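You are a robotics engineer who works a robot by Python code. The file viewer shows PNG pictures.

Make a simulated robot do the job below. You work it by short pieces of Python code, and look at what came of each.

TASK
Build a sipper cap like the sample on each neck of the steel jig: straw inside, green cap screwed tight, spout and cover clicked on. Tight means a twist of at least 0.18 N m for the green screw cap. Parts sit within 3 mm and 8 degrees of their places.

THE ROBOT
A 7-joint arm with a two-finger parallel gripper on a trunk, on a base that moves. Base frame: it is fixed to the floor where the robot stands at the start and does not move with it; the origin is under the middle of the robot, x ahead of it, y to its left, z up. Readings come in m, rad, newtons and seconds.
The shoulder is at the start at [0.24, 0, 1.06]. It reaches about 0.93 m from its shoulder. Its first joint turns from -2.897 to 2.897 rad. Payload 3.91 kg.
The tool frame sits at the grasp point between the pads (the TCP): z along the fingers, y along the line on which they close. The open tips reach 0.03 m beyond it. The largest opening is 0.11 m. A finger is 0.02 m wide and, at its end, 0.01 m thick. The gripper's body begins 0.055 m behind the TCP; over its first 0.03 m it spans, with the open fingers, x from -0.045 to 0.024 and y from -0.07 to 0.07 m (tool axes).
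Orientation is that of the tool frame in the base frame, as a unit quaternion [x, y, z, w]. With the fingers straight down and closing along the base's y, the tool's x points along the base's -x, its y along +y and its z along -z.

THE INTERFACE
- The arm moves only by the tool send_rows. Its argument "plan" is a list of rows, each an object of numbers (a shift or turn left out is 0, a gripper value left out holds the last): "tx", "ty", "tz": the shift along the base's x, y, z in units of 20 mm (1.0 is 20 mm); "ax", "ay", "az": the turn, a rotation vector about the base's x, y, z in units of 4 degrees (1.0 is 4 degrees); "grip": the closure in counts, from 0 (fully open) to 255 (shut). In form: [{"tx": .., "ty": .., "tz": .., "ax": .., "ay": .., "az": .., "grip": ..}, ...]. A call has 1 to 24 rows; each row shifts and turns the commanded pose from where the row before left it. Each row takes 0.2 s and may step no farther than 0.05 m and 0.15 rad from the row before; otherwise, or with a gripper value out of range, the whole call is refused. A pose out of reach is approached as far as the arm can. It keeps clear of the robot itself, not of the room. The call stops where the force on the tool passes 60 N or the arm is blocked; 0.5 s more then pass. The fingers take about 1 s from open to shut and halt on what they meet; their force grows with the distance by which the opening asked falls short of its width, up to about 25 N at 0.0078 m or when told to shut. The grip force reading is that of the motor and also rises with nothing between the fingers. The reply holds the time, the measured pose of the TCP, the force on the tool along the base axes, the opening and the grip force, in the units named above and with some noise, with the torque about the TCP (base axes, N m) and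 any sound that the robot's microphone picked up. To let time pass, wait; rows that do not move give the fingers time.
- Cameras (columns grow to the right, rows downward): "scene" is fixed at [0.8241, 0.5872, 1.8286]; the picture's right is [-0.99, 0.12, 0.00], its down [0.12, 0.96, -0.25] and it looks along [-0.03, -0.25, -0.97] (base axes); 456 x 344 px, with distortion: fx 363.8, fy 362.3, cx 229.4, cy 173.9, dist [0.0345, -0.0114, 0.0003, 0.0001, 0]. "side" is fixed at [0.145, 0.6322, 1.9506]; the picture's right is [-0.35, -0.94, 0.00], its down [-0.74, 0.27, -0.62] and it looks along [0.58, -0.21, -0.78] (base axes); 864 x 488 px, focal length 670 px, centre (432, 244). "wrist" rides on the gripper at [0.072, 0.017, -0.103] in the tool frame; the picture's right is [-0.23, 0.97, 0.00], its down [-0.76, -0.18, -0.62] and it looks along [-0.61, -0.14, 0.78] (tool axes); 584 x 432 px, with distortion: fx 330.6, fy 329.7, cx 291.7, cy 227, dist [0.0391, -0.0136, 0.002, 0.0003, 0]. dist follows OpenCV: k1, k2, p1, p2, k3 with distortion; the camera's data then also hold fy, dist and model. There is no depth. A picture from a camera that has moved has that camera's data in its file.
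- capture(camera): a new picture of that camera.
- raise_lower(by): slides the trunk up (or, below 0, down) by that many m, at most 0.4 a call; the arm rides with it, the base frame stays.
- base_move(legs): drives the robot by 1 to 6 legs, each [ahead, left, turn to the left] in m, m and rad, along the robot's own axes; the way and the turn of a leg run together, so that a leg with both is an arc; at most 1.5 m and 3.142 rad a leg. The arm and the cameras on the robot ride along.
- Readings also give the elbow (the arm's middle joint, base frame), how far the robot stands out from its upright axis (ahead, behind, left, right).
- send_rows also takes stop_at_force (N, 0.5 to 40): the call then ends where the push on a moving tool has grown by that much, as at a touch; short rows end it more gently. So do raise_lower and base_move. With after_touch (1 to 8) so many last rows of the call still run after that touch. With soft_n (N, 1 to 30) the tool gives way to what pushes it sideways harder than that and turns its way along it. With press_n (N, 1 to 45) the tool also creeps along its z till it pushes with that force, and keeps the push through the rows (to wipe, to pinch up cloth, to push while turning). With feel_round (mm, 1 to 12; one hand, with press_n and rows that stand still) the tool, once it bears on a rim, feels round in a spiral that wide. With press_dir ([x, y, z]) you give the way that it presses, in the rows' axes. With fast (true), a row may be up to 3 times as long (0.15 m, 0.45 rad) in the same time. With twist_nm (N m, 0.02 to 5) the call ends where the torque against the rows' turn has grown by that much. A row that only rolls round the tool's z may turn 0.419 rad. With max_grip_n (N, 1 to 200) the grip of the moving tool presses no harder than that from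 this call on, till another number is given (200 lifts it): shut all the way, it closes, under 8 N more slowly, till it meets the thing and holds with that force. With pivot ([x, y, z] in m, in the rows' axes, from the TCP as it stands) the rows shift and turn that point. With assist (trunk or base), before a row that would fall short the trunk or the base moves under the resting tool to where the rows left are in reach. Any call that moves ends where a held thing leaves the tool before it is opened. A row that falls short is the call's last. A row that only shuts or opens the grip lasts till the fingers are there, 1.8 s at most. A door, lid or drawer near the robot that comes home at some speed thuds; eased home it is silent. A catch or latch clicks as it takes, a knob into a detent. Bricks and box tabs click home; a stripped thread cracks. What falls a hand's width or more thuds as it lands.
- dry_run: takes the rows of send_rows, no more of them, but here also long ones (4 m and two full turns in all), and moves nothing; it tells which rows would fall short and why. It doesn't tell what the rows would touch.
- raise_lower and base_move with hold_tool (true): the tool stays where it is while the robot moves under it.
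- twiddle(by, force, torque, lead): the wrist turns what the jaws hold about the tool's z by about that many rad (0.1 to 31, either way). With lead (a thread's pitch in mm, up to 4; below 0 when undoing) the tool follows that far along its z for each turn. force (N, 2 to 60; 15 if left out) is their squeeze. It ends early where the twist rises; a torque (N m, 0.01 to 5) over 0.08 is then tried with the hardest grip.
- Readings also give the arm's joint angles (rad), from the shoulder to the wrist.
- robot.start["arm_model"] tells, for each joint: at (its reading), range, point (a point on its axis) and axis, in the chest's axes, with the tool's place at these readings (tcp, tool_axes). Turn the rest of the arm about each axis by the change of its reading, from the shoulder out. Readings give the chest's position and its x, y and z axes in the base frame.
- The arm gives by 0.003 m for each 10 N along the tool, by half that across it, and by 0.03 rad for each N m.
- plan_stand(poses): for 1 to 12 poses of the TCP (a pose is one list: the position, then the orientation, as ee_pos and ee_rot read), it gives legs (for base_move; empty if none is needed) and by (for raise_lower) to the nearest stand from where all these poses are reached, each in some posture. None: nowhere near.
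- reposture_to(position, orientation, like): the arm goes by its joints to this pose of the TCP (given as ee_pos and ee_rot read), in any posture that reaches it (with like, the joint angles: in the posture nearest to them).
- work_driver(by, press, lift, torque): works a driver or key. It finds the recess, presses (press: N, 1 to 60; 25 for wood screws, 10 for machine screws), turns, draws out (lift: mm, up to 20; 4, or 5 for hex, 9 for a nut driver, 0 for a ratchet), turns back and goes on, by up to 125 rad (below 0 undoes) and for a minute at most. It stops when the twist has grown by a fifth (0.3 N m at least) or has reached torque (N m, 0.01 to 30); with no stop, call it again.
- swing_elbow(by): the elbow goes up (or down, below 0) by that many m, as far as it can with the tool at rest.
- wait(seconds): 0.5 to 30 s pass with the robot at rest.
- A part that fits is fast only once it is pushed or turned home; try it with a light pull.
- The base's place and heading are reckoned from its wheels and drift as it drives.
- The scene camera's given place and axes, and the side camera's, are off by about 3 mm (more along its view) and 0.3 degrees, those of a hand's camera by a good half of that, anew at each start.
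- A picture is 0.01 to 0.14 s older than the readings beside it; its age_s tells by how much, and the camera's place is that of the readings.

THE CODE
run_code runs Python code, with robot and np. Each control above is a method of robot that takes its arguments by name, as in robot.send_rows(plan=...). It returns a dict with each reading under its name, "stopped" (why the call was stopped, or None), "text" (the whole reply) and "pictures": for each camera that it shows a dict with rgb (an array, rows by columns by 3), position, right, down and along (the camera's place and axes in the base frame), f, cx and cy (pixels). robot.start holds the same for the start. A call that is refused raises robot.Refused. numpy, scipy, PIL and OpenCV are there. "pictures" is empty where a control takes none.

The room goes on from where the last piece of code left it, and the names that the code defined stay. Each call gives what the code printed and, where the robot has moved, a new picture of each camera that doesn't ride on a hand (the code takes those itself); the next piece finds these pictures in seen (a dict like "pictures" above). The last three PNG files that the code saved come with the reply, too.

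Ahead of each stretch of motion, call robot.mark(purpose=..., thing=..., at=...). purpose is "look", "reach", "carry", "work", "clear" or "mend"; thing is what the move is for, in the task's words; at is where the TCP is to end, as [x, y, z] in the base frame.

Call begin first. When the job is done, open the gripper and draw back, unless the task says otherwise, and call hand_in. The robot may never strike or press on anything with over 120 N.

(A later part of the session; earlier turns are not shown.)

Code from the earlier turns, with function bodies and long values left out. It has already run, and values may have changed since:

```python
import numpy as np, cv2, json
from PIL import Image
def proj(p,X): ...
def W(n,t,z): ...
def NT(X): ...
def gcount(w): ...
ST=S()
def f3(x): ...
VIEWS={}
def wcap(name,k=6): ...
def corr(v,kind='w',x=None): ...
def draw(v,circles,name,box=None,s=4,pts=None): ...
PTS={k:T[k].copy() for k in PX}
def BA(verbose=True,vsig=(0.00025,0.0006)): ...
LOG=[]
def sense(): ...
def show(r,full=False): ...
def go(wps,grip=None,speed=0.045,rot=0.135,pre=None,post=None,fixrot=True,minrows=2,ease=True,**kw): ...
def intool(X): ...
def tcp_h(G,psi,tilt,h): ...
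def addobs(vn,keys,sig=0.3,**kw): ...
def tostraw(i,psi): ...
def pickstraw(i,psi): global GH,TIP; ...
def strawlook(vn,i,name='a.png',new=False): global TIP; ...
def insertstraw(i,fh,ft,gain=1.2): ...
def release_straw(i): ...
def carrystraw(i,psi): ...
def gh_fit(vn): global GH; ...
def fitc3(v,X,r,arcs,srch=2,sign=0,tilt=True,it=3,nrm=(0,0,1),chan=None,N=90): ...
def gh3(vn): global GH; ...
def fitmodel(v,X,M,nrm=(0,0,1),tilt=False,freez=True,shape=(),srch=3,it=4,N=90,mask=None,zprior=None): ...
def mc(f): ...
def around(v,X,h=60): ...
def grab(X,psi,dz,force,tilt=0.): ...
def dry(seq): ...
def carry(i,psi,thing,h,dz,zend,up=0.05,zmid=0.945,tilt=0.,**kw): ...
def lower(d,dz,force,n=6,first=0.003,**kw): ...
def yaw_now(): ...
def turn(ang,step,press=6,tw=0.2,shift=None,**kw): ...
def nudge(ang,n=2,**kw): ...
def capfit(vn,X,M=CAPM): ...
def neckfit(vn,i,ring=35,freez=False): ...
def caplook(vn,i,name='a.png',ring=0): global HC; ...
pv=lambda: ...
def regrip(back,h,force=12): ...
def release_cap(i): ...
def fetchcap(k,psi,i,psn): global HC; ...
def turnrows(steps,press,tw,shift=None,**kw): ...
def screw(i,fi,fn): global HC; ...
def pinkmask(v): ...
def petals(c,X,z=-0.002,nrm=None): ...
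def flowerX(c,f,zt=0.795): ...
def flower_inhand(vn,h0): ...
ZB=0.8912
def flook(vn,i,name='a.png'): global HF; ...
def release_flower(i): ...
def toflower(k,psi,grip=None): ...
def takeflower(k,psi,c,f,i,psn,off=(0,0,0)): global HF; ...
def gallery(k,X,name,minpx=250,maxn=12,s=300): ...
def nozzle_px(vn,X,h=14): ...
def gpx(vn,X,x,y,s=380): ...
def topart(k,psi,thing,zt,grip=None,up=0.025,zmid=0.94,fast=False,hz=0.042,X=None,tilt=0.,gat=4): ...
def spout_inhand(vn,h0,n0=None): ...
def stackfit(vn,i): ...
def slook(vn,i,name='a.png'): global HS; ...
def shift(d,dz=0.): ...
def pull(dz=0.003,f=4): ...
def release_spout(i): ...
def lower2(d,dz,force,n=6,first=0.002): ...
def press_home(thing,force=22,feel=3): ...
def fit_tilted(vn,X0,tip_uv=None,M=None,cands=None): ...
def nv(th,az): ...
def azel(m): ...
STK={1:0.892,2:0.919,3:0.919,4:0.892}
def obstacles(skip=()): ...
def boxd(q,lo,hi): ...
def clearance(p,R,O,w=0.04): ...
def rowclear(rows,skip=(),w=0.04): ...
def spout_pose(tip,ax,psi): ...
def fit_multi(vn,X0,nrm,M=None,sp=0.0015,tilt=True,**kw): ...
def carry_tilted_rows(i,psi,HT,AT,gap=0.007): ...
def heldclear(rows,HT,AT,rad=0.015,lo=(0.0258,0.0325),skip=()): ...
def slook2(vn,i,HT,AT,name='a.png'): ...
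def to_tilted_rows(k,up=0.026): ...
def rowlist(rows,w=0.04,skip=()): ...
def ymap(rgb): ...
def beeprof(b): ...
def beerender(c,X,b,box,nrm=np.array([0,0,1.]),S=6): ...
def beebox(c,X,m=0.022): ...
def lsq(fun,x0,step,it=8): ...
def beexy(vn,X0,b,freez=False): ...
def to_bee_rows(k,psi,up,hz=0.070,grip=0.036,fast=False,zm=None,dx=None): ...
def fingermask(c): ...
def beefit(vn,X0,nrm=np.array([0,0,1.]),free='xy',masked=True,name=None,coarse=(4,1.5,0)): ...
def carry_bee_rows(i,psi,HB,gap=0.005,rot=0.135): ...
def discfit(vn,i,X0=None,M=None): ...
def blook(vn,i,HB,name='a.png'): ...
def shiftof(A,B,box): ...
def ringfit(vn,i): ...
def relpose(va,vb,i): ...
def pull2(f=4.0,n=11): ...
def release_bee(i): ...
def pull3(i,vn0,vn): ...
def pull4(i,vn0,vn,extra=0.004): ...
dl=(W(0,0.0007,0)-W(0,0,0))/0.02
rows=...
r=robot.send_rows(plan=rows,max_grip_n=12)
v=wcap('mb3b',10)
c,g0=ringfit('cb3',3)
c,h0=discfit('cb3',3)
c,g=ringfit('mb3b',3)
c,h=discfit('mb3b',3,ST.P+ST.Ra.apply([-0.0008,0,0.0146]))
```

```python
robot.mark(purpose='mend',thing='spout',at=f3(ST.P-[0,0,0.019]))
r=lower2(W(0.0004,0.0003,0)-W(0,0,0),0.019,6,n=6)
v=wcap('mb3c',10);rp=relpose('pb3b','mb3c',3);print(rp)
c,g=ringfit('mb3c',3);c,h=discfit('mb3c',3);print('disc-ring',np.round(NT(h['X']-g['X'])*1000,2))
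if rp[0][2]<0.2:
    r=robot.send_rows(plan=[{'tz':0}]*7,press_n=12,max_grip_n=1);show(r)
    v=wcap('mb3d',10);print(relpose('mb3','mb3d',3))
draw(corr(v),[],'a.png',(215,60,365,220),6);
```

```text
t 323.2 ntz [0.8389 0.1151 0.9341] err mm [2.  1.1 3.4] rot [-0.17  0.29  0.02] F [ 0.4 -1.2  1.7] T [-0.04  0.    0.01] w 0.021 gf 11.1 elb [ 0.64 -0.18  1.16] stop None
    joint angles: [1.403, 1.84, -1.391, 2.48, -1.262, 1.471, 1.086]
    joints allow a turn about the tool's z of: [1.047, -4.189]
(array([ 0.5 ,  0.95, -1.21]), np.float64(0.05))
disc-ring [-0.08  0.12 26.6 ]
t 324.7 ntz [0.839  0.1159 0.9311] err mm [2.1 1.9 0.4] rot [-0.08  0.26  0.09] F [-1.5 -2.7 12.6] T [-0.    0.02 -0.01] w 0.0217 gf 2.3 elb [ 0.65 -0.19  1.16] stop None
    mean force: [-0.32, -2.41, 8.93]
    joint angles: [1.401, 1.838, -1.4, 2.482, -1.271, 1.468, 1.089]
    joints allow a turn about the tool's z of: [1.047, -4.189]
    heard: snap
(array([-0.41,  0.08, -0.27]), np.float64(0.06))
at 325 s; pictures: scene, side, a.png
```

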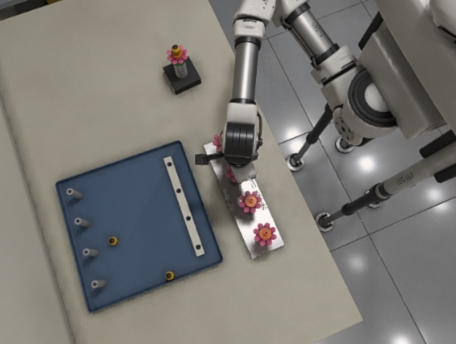

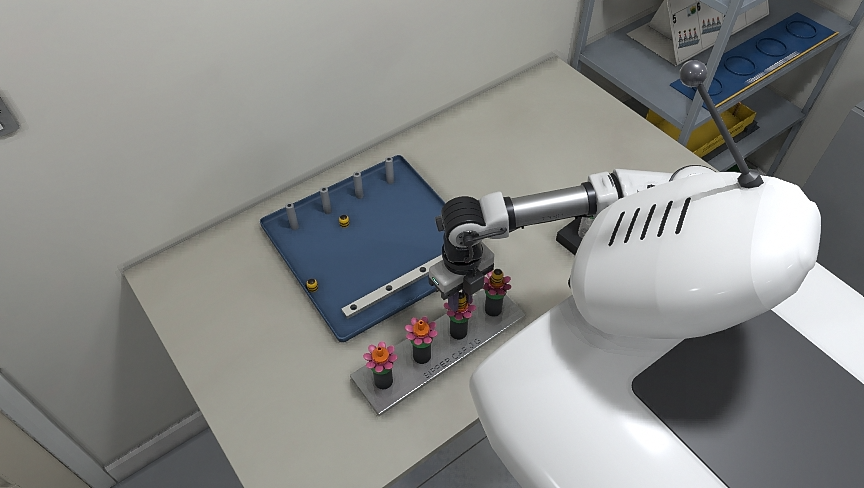

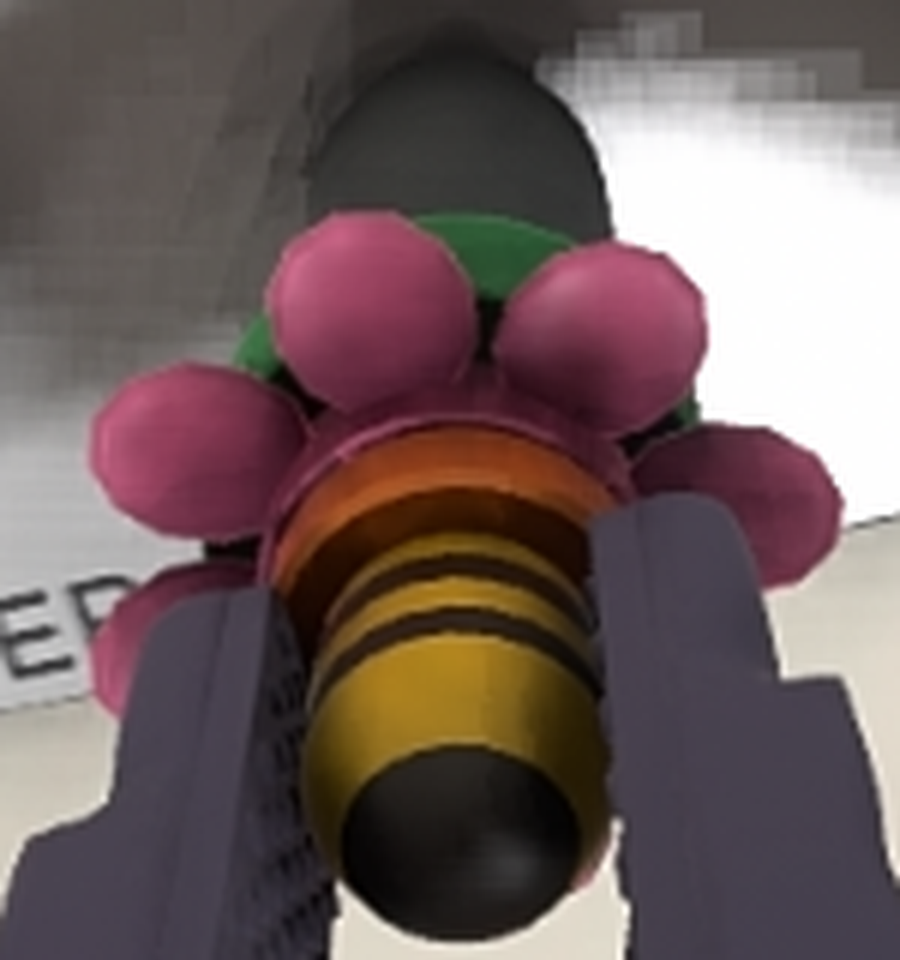

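```python
def pull4(i,vn0,vn,extra=0.004,g=1):
    F0=max(0.,ST.r['wrist_force'][2]);pre=F0*0.0003
    robot.mark(purpose='work',thing='cover',at=f3(ST.P+[0,0,0.002]))
    rows=[{'tz':pre/2/0.02}]*2+[{'tz':extra/6/0.02}]*6+[{'tz':0}]*2
    r=robot.send_rows(plan=rows,max_grip_n=g);ST.p=ST.P.copy();show(r)
    v=wcap(vn,10);print('hand vs flower',relpose(vn0,vn,i))
    for nm,box in dict(disc=(275,134,305,145),cover=(275,150,305,188)).items(): print(nm,shiftof(VIEWS[vn0]['rgb'],v['rgb'],box))
    for x in(vn0,vn):
        c,g_=ringfit(x,i);c,h=discfit(x,i);print('disc-ring',np.round(NT(h['X']-g_['X'])*1000,2))
    draw(corr(v),[],'a.png',(215,60,365,220),6);return r
r=pull4(3,'mb3d','pb3c',0.0035)
```

```text
t 326.8 ntz [0.8387 0.1153 0.9334] err mm [-0.3 -0.7  2.3] rot [-0.03  0.25  0.01] F [-0.9 -0.  -0.1] T [-0.03  0.01 -0.03] w 0.0215 gf 1.8 elb [ 0.64 -0.19  1.16] stop None
    mean force: [-0.33, -0.77, -0.25]
    joint angles: [1.405, 1.841, -1.388, 2.48, -1.258, 1.471, 1.087]
    joints allow a turn about the tool's z of: [1.047, -4.189]
    heard: pop
hand vs flower (array([0.33, 0.46, 3.52]), np.float64(0.03))
disc [-0.15 -0.26]
cover [-0.07 -0.12]
disc-ring [-0.09 -0.29 26.6 ]
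disc-ring [-1.01  0.44 26.6 ]
at 327 s; pictures: scene, side, a.png
```

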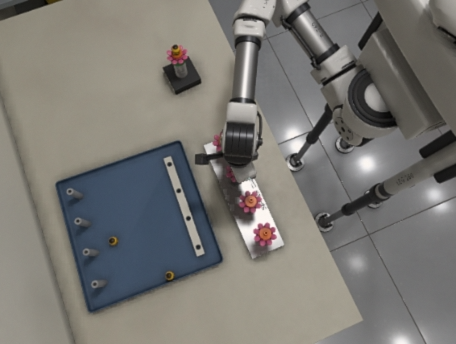

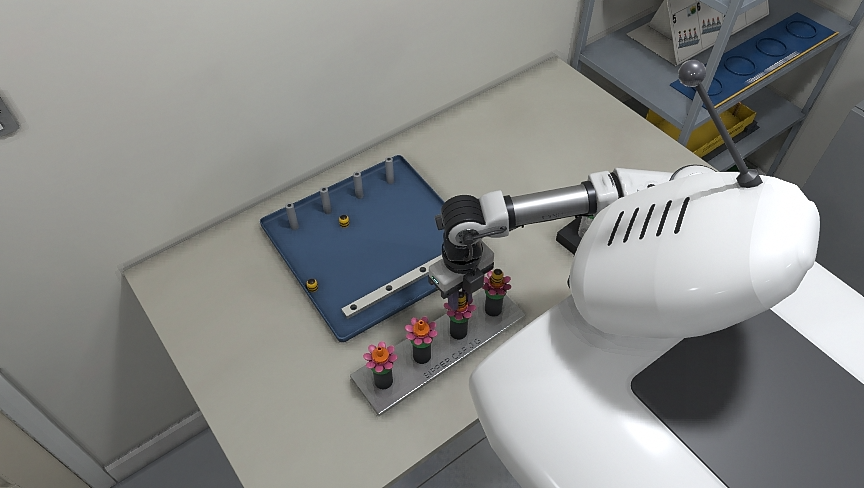

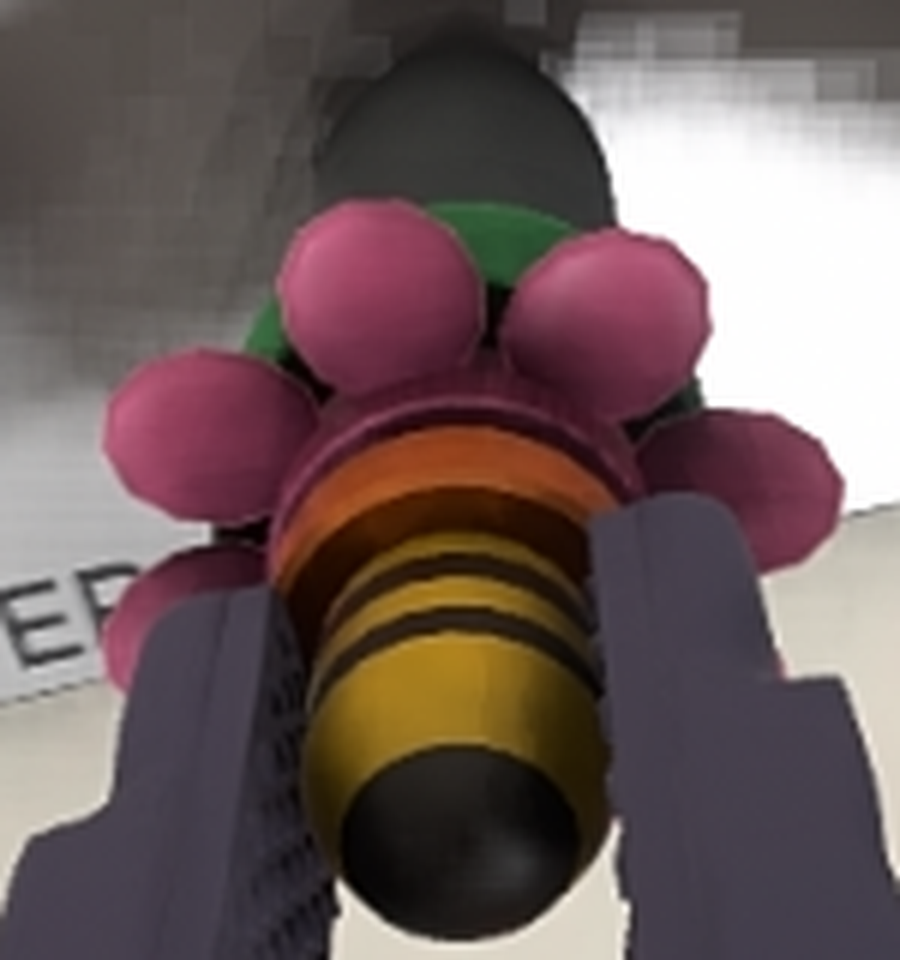

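```python
seen_t=set()
for rr,_ in LOG:
    if rr['t'] in seen_t: continue
    seen_t.add(rr['t'])
    if 225<rr['t']<251:
        ex=[l for l in rr['text'].split('\n') if l.startswith(('mean','heard','stopped','felt','the tool'))]
        print(rr['t'],NT(rr['ee_pos']),np.round(NT(rr['wrist_force']),1),np.round(NT(rr['ft_torque']),2),rr['gripper_width'],[e[:60] for e in ex])
for vn,i in[('sb3',3),('mb3',3),('mb3d',3),('pb3',3),('mb3c',3),('sb4',4),('mb4h',4),('db4',4)]:
    c,fd=discfit(vn,i);f=beefit(vn,fd['X']-[0,0,0.0188],coarse=(1.5,0));ft=beefit(vn,f['X'],free='xyzt',coarse=(0,))
    print(vn,'cover vs disc',np.round(NT(f['X']-fd['X'])*1000,2),'tilt',np.round(np.degrees(NT(ft['nrm']))[:2],1))
ims=[]
for vn,i in[('df3',3),('df4',4),('df2',2),('df1',1),('do3',3),('do4',4),('do2',2),('do1',1)]:
    c=corr(VIEWS[vn]);q=proj(c,np.r_[PTS['neck%d'%i][:2],ZB])[0];ims.append(cv2.resize(draw(c,[],None,(int(q[0])-50,int(q[1])-55,int(q[0])+50,int(q[1])+45),4),(380,380)))
Image.fromarray(np.vstack([np.hstack(ims[:4]),np.hstack(ims[4:])])).save('a.png')
```

```text
225.2 [0.8372 0.1125 0.9449] [0.5 0.4 0. ] [ 0.    0.   -0.05] 0.0107 []
227.0 [0.8385 0.1156 0.9384] [ 0.2 -0.9  0.8] [-0.04  0.01  0.03] 0.0107 ['stopped in row 7: the force on the tool changed by as much a']
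227.5 [0.8385 0.1156 0.9386] [-0.4  0.4  0.1] [-0.02  0.02 -0.04] 0.0107 []
229.8 [0.8383 0.1137 0.9324] [-2.3  0.8 -0.3] [ 0.05  0.03 -0.04] 0.0107 ['mean force: [0.04, -1.14, 6.63]', 'the tool went since the first touch: [0.0, -0.0005, -0.0014]', 'heard: snap', 'stopped in row 4: it sank and bears again, or is held from t']
231.1 [0.8382 0.1137 0.9324] [-0.5  0.5 -0.3] [ 0.01 -0.03  0.  ] 0.0107 ['stopped in row 4: the force on the tool changed by as much a']
231.8 [0.8382 0.1138 0.9325] [ 0.5 -0.1 -0.6] [0.   0.01 0.  ] 0.0377 ['mean force: [0.08, 0.1, -0.03]']
234.4 [1.2168 0.1904 0.8546] [-0.2 -0.1  0.3] [-0.02  0.06  0.02] 0.0377 []
236.6 [1.2185 0.1923 0.8305] [-0.4  0.  -0.3] [0.04 0.01 0.01] 0.0108 ['mean force: [0.09, 0.13, 0.05]']
239.7 [0.8355 0.2037 0.947 ] [-0.4  0.1  0.2] [ 0.01 -0.   -0.01] 0.0107 []
241.9 [0.8383 0.2059 0.9321] [-3.4 -2.8 -0.7] [-0.01 -0.01  0.  ] 0.0107 ['heard: snap', 'stopped in row 8: the force on the tool changed by as much a']
249.2 [0.8375 0.205  0.9308] [-2.1 -0.1  3.2] [-0.    0.03 -0.05] 0.0107 ['mean force: [-2.08, -0.36, 8.55]', 'the tool went since the first touch: [-0.0001, -0.0007, -0.0', 'stopped in row 4: it sank and bears again, or is held from t']
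250.4 [0.8375 0.205  0.9308] [ 0.  -0.9 -1.9] [ 0.01 -0.01  0.  ] 0.0107 ['stopped in row 4: the force on the tool changed by as much a']
sb3 cover vs disc [  0.   -0.7 -18.8] tilt [-0.7 -0.7]
mb3 cover vs disc [  0.33  -0.08 -18.8 ] tilt [-1.2 -0.5]
mb3d cover vs disc [  0.36  -0.05 -18.8 ] tilt [-0.9 -0.3]
pb3 cover vs disc [  0.19  -0.19 -18.8 ] tilt [-1.6 -0.9]
mb3c cover vs disc [  0.16  -0.09 -18.8 ] tilt [-1.1 -0.4]
sb4 cover vs disc [  0.33  -0.12 -18.8 ] tilt [-0.7 -0.1]
mb4h cover vs disc [  0.34  -0.04 -18.8 ] tilt [-0.7 -0.1]
db4 cover vs disc [  0.36  -0.06 -18.8 ] tilt [-1.1  0.1]
at 327 s; pictures: a.png
```

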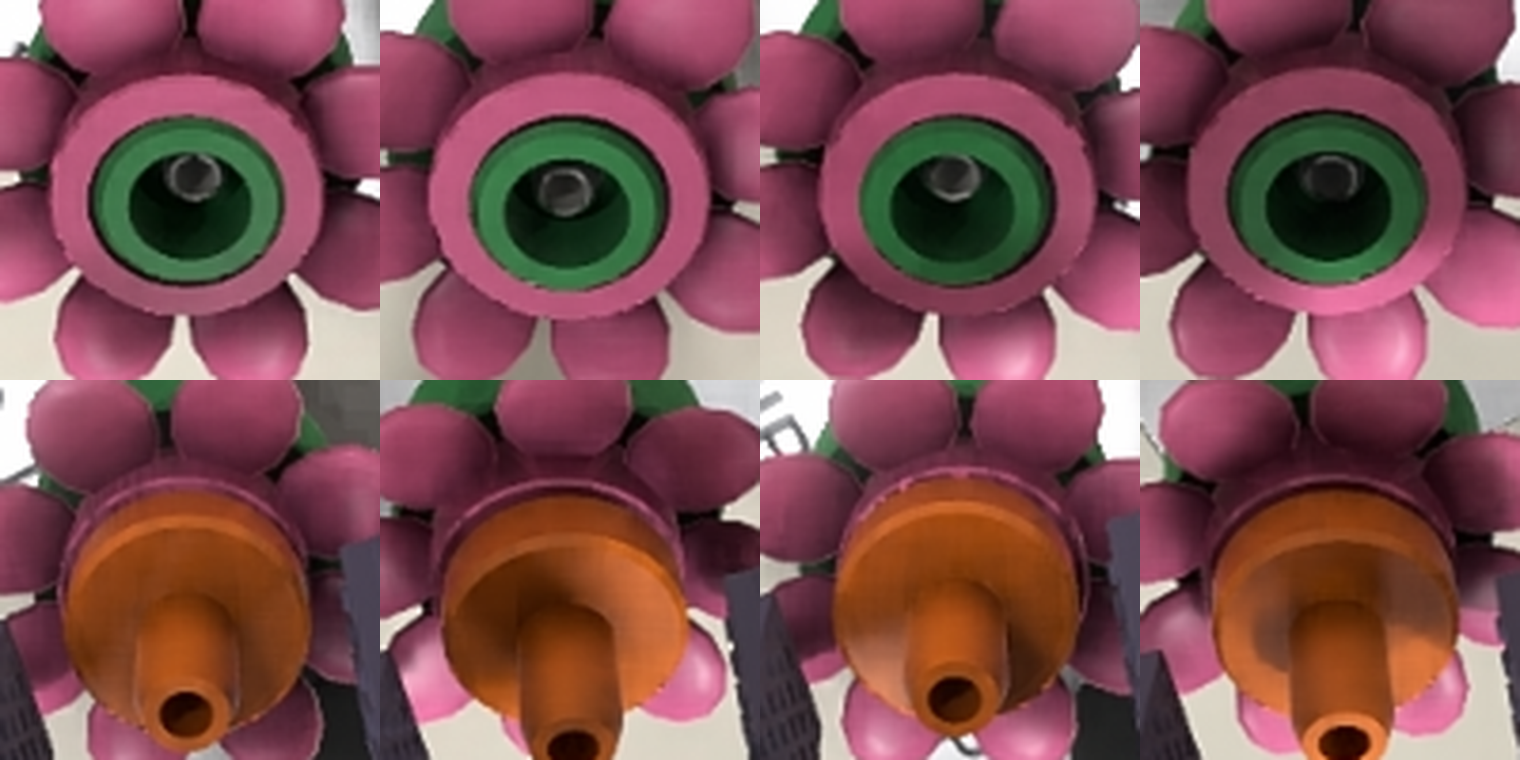

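```python
robot.mark(purpose='mend',thing='spout',at=f3(ST.P-[0,0,0.003]))
dl=(W(0,-0.0004,0)-W(0,0,0))/0.02
r=robot.send_rows(plan=[{'tx':float(dl[0]),'ty':float(dl[1]),'tz':-0.002/0.02}]+[{'tz':0}]*7,press_n=10,max_grip_n=1);show(r)
v=wcap('mb3e',10);print(relpose('mb3','mb3e',3))
c,g=ringfit('mb3e',3);c,h=discfit('mb3e',3);print('disc-ring',np.round(NT(h['X']-g['X'])*1000,2))
draw(corr(v),[],'a.png',(215,60,365,220),6);
```

```text
t 328.6 ntz [0.8383 0.115  0.9307] err mm [-0.7 -0.9 -0.4] rot [-0.1   0.17 -0.01] F [-0.2 -0.8  9.3] T [0.03 0.02 0.  ] w 0.0219 gf 2.2 elb [ 0.64 -0.19  1.17] stop None
    mean force: [0.23, -1.12, 9.93]
    joint angles: [1.405, 1.838, -1.398, 2.484, -1.271, 1.466, 1.087]
    joints allow a turn about the tool's z of: [1.047, -4.189]
    heard: snap
(array([-0.31,  0.07, -0.18]), np.float64(0.05))
disc-ring [-0.08 -0.27 26.6 ]
at 329 s; pictures: scene, side, a.png
```

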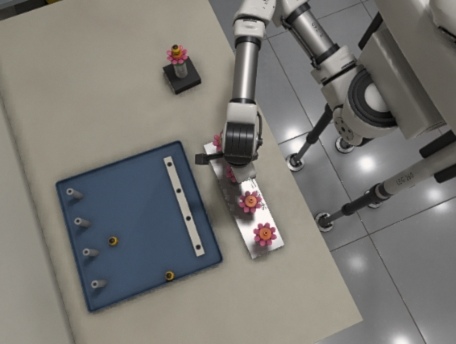

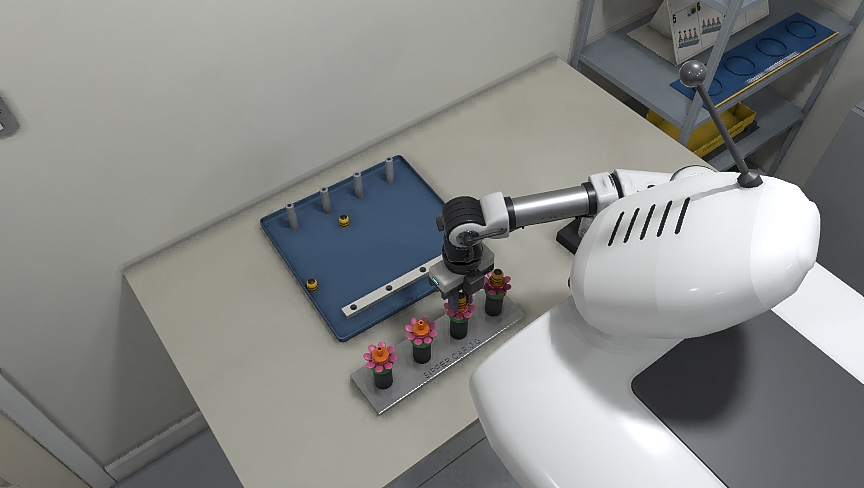

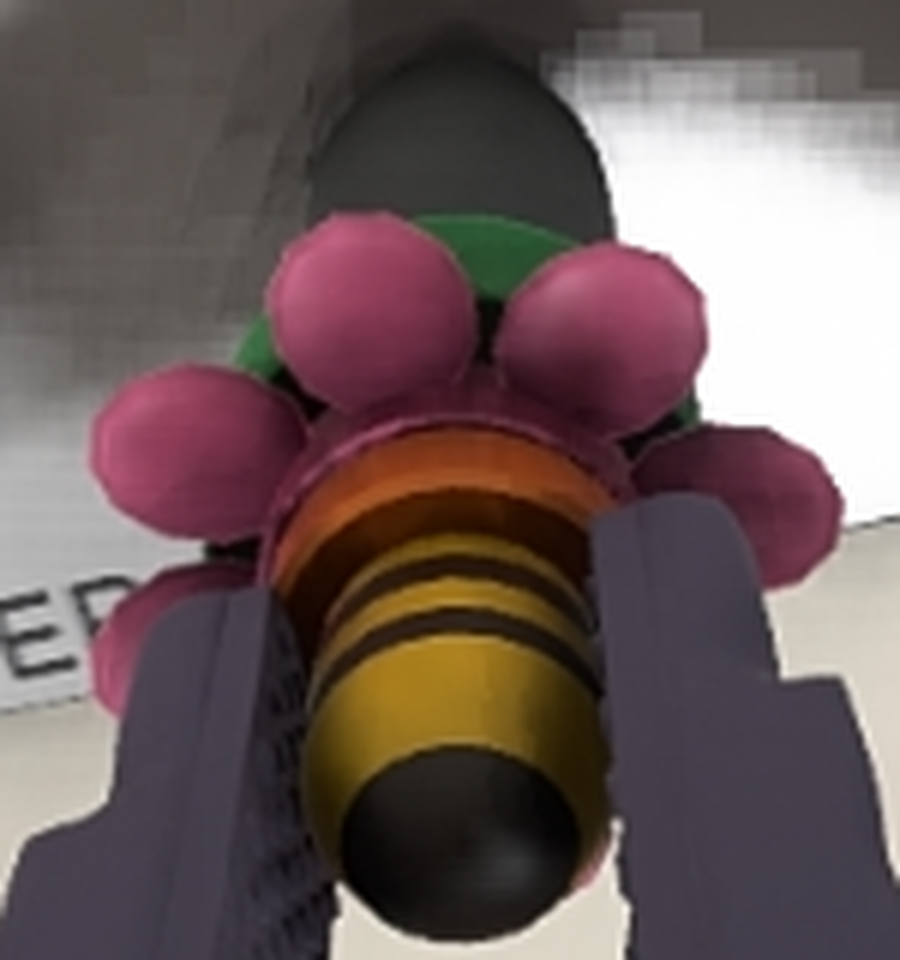

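```python
robot.mark(purpose='mend',thing='spout',at=f3(ST.P-[0,0,0.005]))
r=robot.send_rows(plan=[{'grip':gcount(0.037)}],max_grip_n=10);show(r)
v=wcap('mb3f',10);print(relpose('mb3e','mb3f',3))
c,g=ringfit('mb3f',3);c,h=discfit('mb3f',3);print('disc-ring',np.round(NT(h['X']-g['X'])*1000,2),'disc in tool',intool(h['X']))
draw(corr(v),[],'a.png',(205,60,375,230),6);
```

```text
t 329.8 ntz [0.8382 0.115  0.9308] err mm [-0.8 -0.9 -0.3] rot [-0.09  0.24  0.01] F [0.5 0.1 0.2] T [-0.01 -0.02  0.01] w 0.037 gf 0.1 elb [ 0.64 -0.19  1.17] stop None
    mean force: [-0.13, 0.19, -0.2]
    joint angles: [1.407, 1.84, -1.396, 2.484, -1.269, 1.466, 1.086]
    joints allow a turn about the tool's z of: [1.047, -4.189]
(array([-0.06,  0.02,  0.26]), np.float64(0.06))
disc-ring [-0.06 -0.22 26.6 ] disc in tool [-0.0005 -0.0001  0.013 ]
at 330 s; pictures: scene, side, a.png
```

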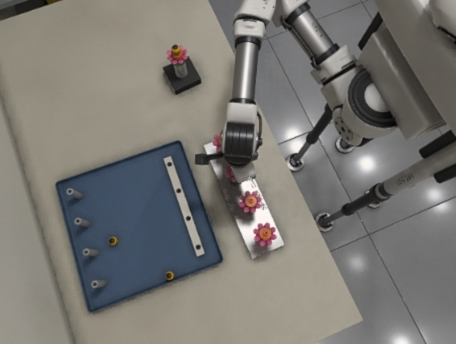

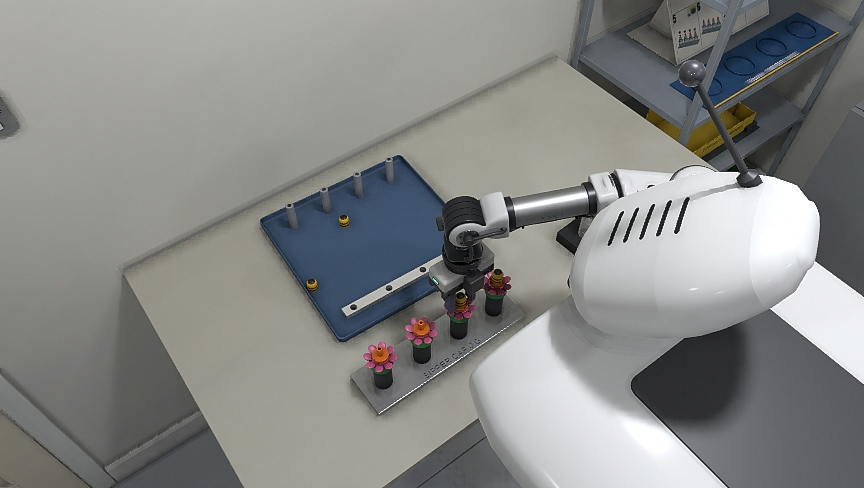

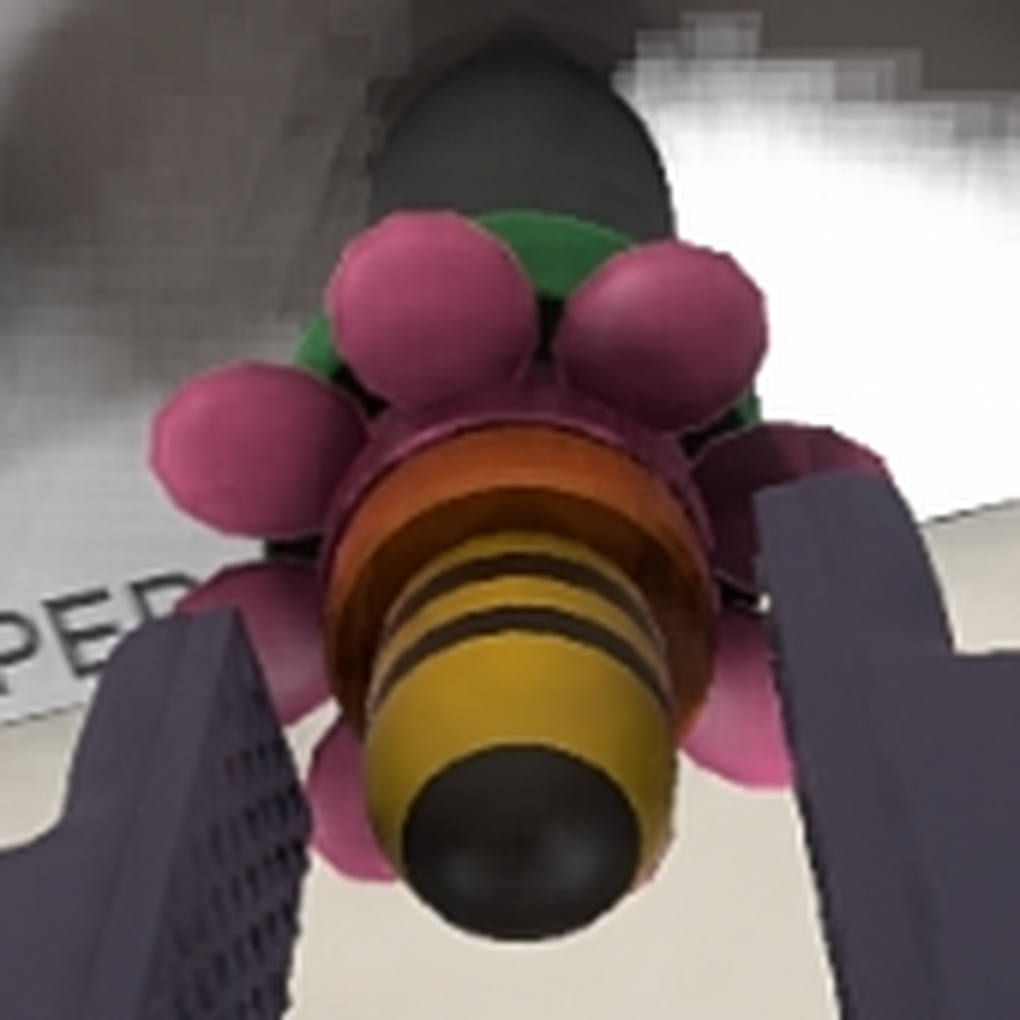

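```python
robot.mark(purpose='work',thing='spout',at=f3(ST.P-[0,0,0.005]))
r=robot.send_rows(plan=[{'tz':-0.0025/0.02}]*2+[{'tz':0},{'grip':255}],max_grip_n=10,stop_at_force=5);ST.p=ST.P-[0,0,0.005];show(r)
v=wcap('mb3g',10);print(relpose('mb3f','mb3g',3))
if r['stopped'] is None and 0.027<r['gripper_width']<0.032:
    r=robot.send_rows(plan=[{'tz':0.0005/0.02}]*2+[{'tz':0.00033/0.02}]*10+[{'tz':0}]*2,stop_at_force=4.0);ST.p=ST.P.copy();show(r)
    v=wcap('mb3h',10);print(relpose('mb3g','mb3h',3))
    for nm,box in dict(disc=(275,138,305,150),cover=(275,156,305,192)).items(): print(nm,shiftof(VIEWS['mb3g']['rgb'],v['rgb'],box))
draw(corr(v),[],'a.png',(205,60,375,230),6);
```

```text
t 331.7 ntz [0.839  0.1152 0.9225] err mm [ 0.7  0.2 -3.3] rot [-0.13  0.17  0.05] F [-0.8 -0.1  0.5] T [0.02 0.   0.01] w 0.0293 gf 9.7 elb [ 0.65 -0.19  1.16] stop None
    mean force: [0.05, -0.17, 0.3]
    joint angles: [1.401, 1.833, -1.424, 2.489, -1.293, 1.454, 1.091]
    joints allow a turn about the tool's z of: [1.222, -4.189]
(array([ 0.59, -0.25, -7.49]), np.float64(-0.12))
t 333.1 ntz [0.8395 0.1154 0.9233] err mm [0.5 0.2 0.9] rot [-0.22  0.16  0.05] F [-0.  -0.1  3.1] T [-0.03 -0.02  0.01] w 0.0293 gf 10.0 elb [ 0.64 -0.18  1.16] stop stopped in row 4: the force on the tool changed by as much as was asked; the commanded pose now lies on the row's line, as far along as the tool got
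    joint angles: [1.398, 1.834, -1.421, 2.487, -1.292, 1.456, 1.093]
    joints allow a turn about the tool's z of: [1.222, -4.189]
    heard: pop
    stopped in row 4: the force on the tool changed by as much as was asked; the commanded pose now lies on the row's line, as far along as the tool got
(array([0.2 , 0.46, 0.82]), np.float64(-0.12))
disc [ 0.53 -0.39]
cover [0.01 0.01]
at 333 s; pictures: scene, side, a.png
```

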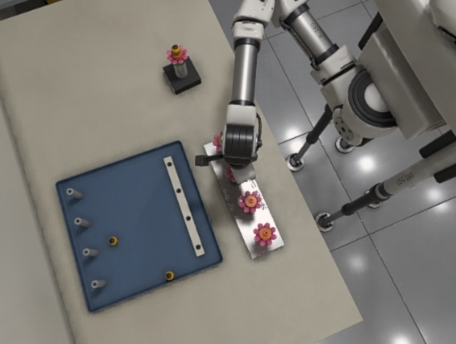

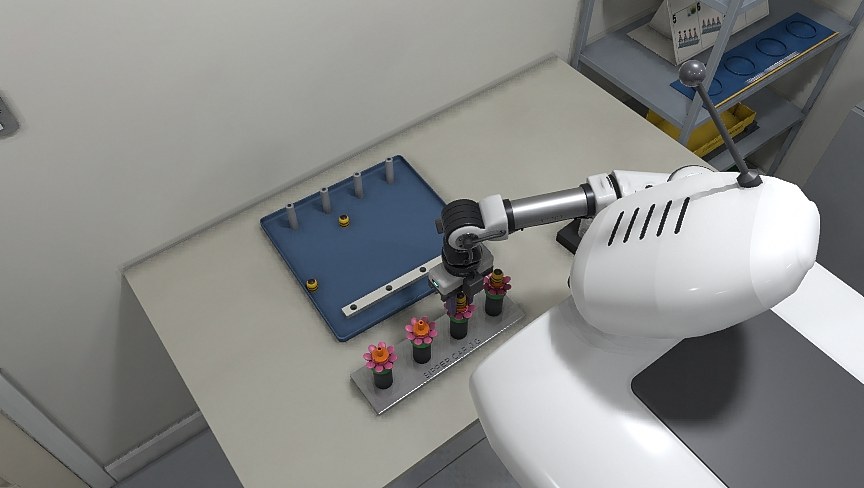

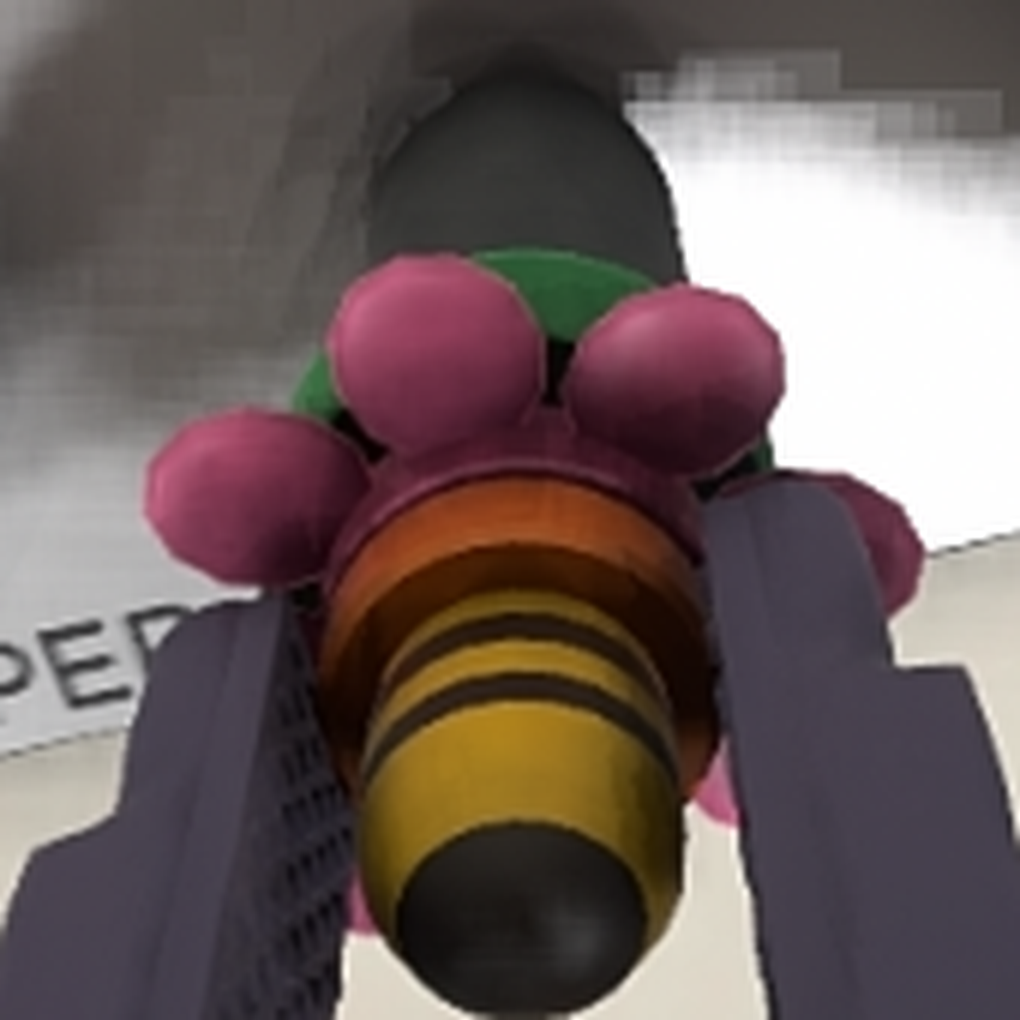

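```python
robot.mark(purpose='mend',thing='spout',at=f3(ST.P-[0,0,0.001]))
r=robot.send_rows(plan=[{'tz':0}]*6,press_n=14);show(r)
v=wcap('mb3i',10);print(relpose('mb3g','mb3i',3))
for nm,box in dict(disc=(275,138,305,150),cover=(275,156,305,192)).items(): print(nm,shiftof(VIEWS['mb3g']['rgb'],v['rgb'],box))
c,g=ringfit('mb3i',3);c,h=discfit('mb3i',3);print('disc-ring',np.round(NT(h['X']-g['X'])*1000,2))
draw(corr(v),[],'a.png',(205,60,375,240),6);
```

```text
t 334.5 ntz [0.8397 0.1152 0.9219] err mm [ 0.7  0.  -0.6] rot [-0.34  0.17 -0.07] F [-1.3 -2.4 12.9] T [-0.12  0.05 -0.01] w 0.0293 gf 9.4 elb [ 0.65 -0.19  1.16] stop None
    mean force: [-0.17, -2.62, 11.03]
    joint angles: [1.396, 1.834, -1.428, 2.487, -1.297, 1.454, 1.096]
    joints allow a turn about the tool's z of: [1.222, -4.189]
    heard: snap
(array([ 0.03,  0.05, -0.5 ]), np.float64(0.16))
disc [0.07 0.54]
cover [0.32 0.57]
disc-ring [ 1.56 -0.31 26.6 ]
at 335 s; pictures: scene, side, a.png
```

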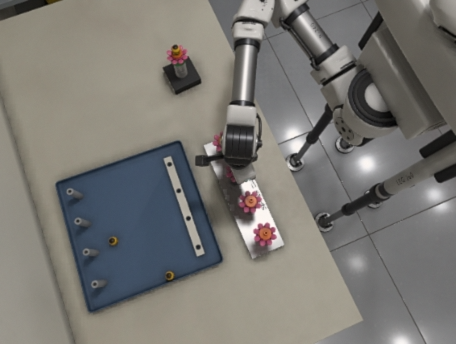

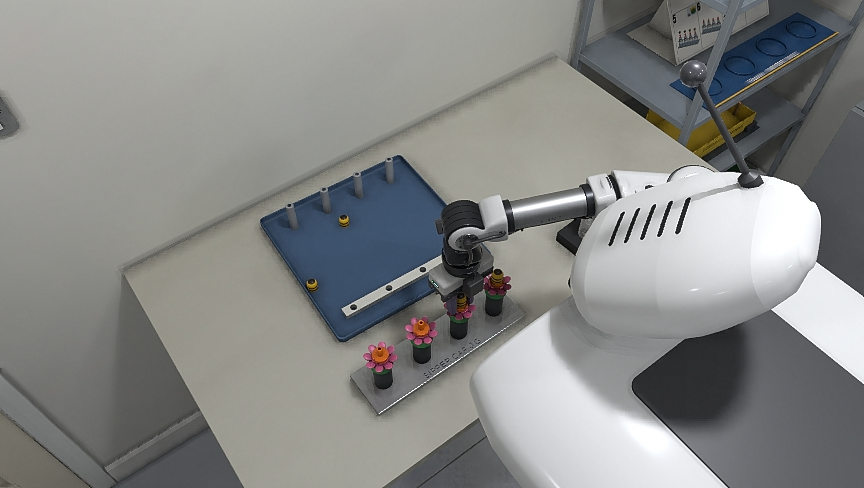

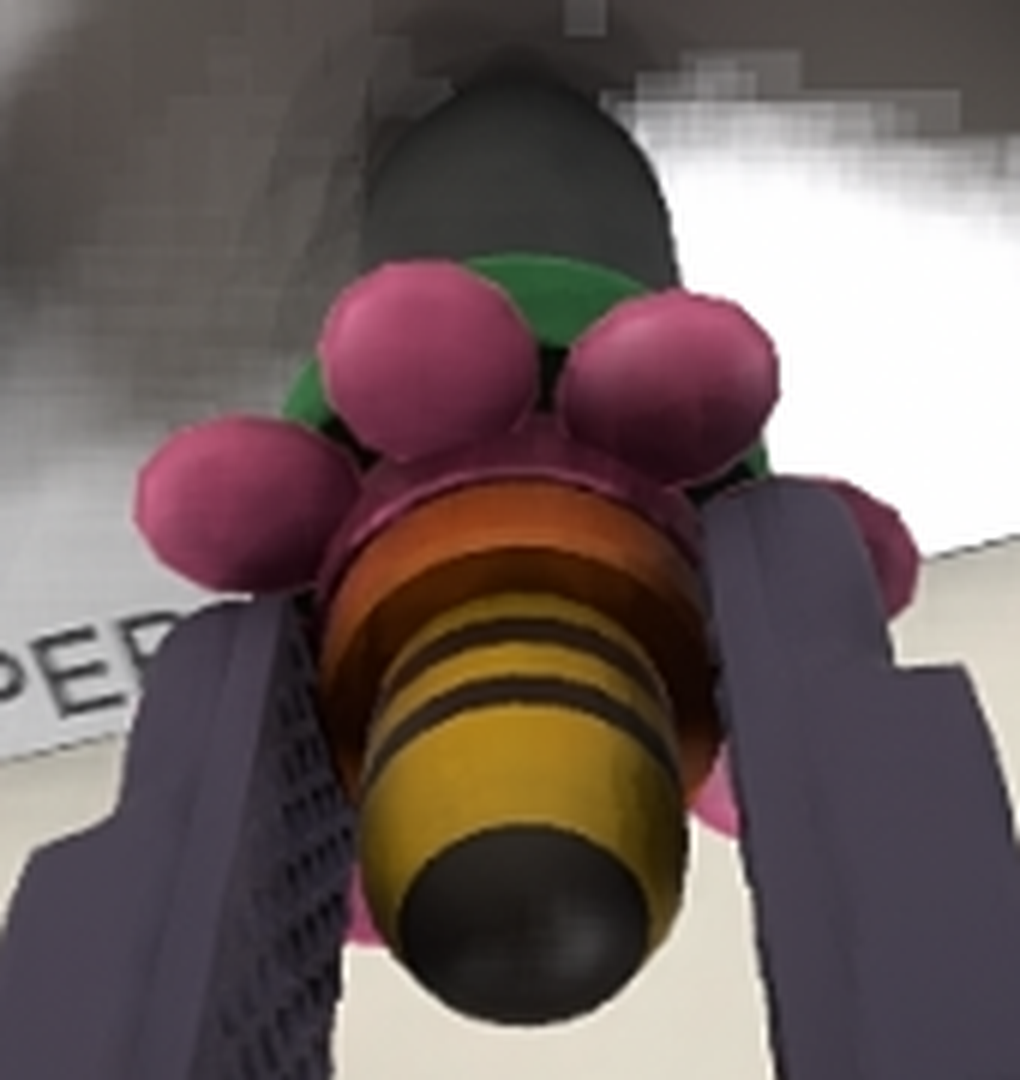

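```python
robot.mark(purpose='clear',thing='spout',at=f3(ST.P+[0,0,0.045]))
r=robot.send_rows(plan=[{'grip':gcount(0.039)}]);show(r);STK[3]=0.931
def done(vn,i):
    wcap(vn,10);c,fd=discfit(vn,i);f=beefit(vn,fd['X']-[0,0,0.0188],coarse=(1.5,0));ft=beefit(vn,f['X'],free='xyzt',coarse=(0,));c,g=ringfit(vn,i)
    print('cover done',NT(f['X']),round(f['e'],3),'vs disc',np.round(NT(f['X']-fd['X'])*1000,1),'tilt',np.degrees(NT(ft['nrm']))[:2],'disc-ring',np.round(NT(fd['X']-g['X'])*1000,1))
    draw(c,[],'a.png',(205,60,375,240),5)
done('db3',3)
PSB2=-2.85
rows,hov=to_bee_rows('b2',PSB2,0.05,zm=0.945);rowlist(rows);print(robot.dry_run(plan=rows+[{'tz':-1.75}])['text'])
```

```text
t 335.7 ntz [0.8396 0.1152 0.9221] err mm [ 0.7  0.  -0.4] rot [-0.35  0.14 -0.08] F [-0.5  0.2 -0.9] T [-0.03 -0.01 -0.03] w 0.0392 gf 0.1 elb [ 0.65 -0.19  1.16] stop None
    mean force: [0.1, -0.3, -0.01]
    joint angles: [1.398, 1.836, -1.426, 2.489, -1.297, 1.454, 1.096]
    joints allow a turn about the tool's z of: [1.222, -4.189]
cover done [0.8392 0.1151 0.899 ] 0.237 vs disc [  0.3  -0.2 -18.8] tilt [-1.2791  0.1888] disc-ring [-0.1 -0.2 26.6]
[0.84  0.115 0.943] {'fing': 0.0, 'body': 0.067, 'wrist': 0.127, 'cam': 0.111}
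[0.853 0.117 0.971] {'fing': 0.009, 'body': 0.095, 'wrist': 0.155, 'cam': 0.141}
[0.895 0.12  0.965] {'fing': 0.034, 'body': 0.089, 'wrist': 0.149, 'cam': 0.161}
[0.937 0.124 0.96 ] {'fing': 0.067, 'body': 0.093, 'wrist': 0.146, 'cam': 0.187}
[0.978 0.127 0.954] {'fing': 0.103, 'body': 0.113, 'wrist': 0.154, 'cam': 0.217}
[1.02  0.13  0.947] {'fing': 0.14, 'body': 0.142, 'wrist': 0.171, 'cam': 0.25}
[1.061 0.134 0.939] {'fing': 0.178, 'body': 0.167, 'wrist': 0.195, 'cam': 0.285}
[1.102 0.137 0.929] {'fing': 0.216, 'body': 0.194, 'wrist': 0.224, 'cam': 0.317}
[1.143 0.141 0.918] {'fing': 0.255, 'body': 0.224, 'wrist': 0.255, 'cam': 0.35}
[1.182 0.144 0.901] {'fing': 0.292, 'body': 0.255, 'wrist': 0.282, 'cam': 0.382}
[1.213 0.147 0.874] {'fing': 0.323, 'body': 0.28, 'wrist': 0.301, 'cam': 0.405}
[1.221 0.147 0.854] {'fing': 0.331, 'body': 0.286, 'wrist': 0.303, 'cam': 0.409}
every row is in reach
at 336 s; pictures: scene, side, a.png
```

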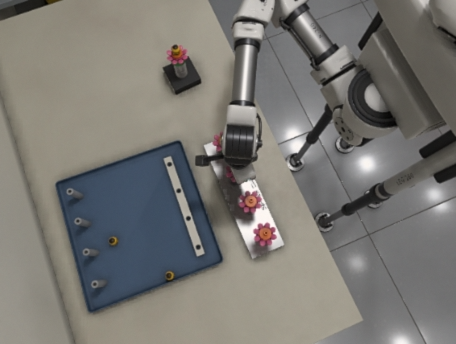

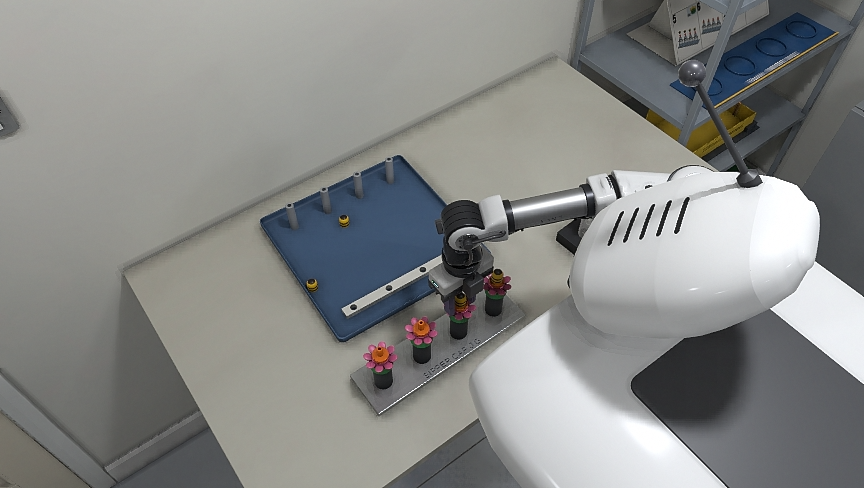

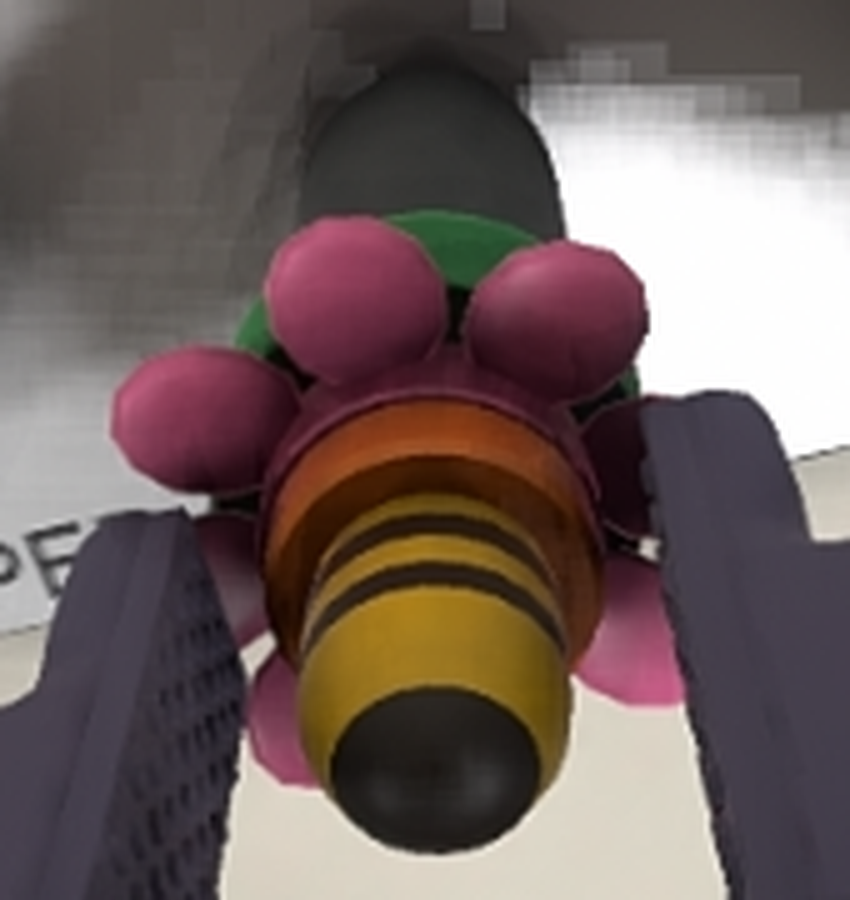

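```python
robot.mark(purpose='reach',thing='cover',at=f3(hov-[0,0,0.035]))
r=robot.send_rows(plan=rows);ST.p=hov;ST.psi=PSB2;ST.tilt=0.;show(r)
v=wcap('hb2',10);f=beefit('hb2',PTS['b2'],name='a.png');print(NT(f['X']),f['e'])
assert f['e']<0.4 and np.linalg.norm(f['X']-PTS['b2'])<0.005
Xb=f['X'].copy();G=Xb+[0,0,0.035]
r=go([(G,PSB2,0.)],speed=0.014,post=[{'tz':0}])
v=wcap('gb2a',10);f=beefit('gb2a',Xb,name='a.png');print(NT(f['X']),f['e'],'in tool',intool(f['X']))
draw(corr(v),[],'b.png',(180,60,400,260),4);
```

```text
t 338.6 ntz [1.2195 0.1483 0.8508] err mm [-1.4  0.9 -3.7] rot [0.37 0.68 0.11] F [ 0.8 -0.  -0.8] T [-0.03  0.01  0.02] w 0.0392 gf 0.0 elb [0.88 0.01 1.08] stop None
    joint angles: [0.476, 1.628, -1.71, 0.956, -1.433, 1.496, 0.18]
    joints allow a turn about the tool's z of: [2.793, -3.142]
[1.2194 0.1473 0.7845] 0.23131270706653595
t 339.8 ntz [1.2208 0.1461 0.8176] err mm [ 1.3 -1.2 -1.9] rot [-0.19 -0.37  0.13] F [-0.5  0.1 -0.3] T [-0.    0.02 -0.01] w 0.0392 gf 0.0 elb [0.89 0.01 1.06] stop None
    joint angles: [0.482, 1.588, -1.737, 0.965, -1.466, 1.44, 0.187]
    joints allow a turn about the tool's z of: [2.793, -3.142]
[1.2203 0.1478 0.7845] 0.28362876176834106 in tool [-0.0002 -0.0019  0.0331]
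at 340 s; pictures: scene, side, a.png, b.png
```

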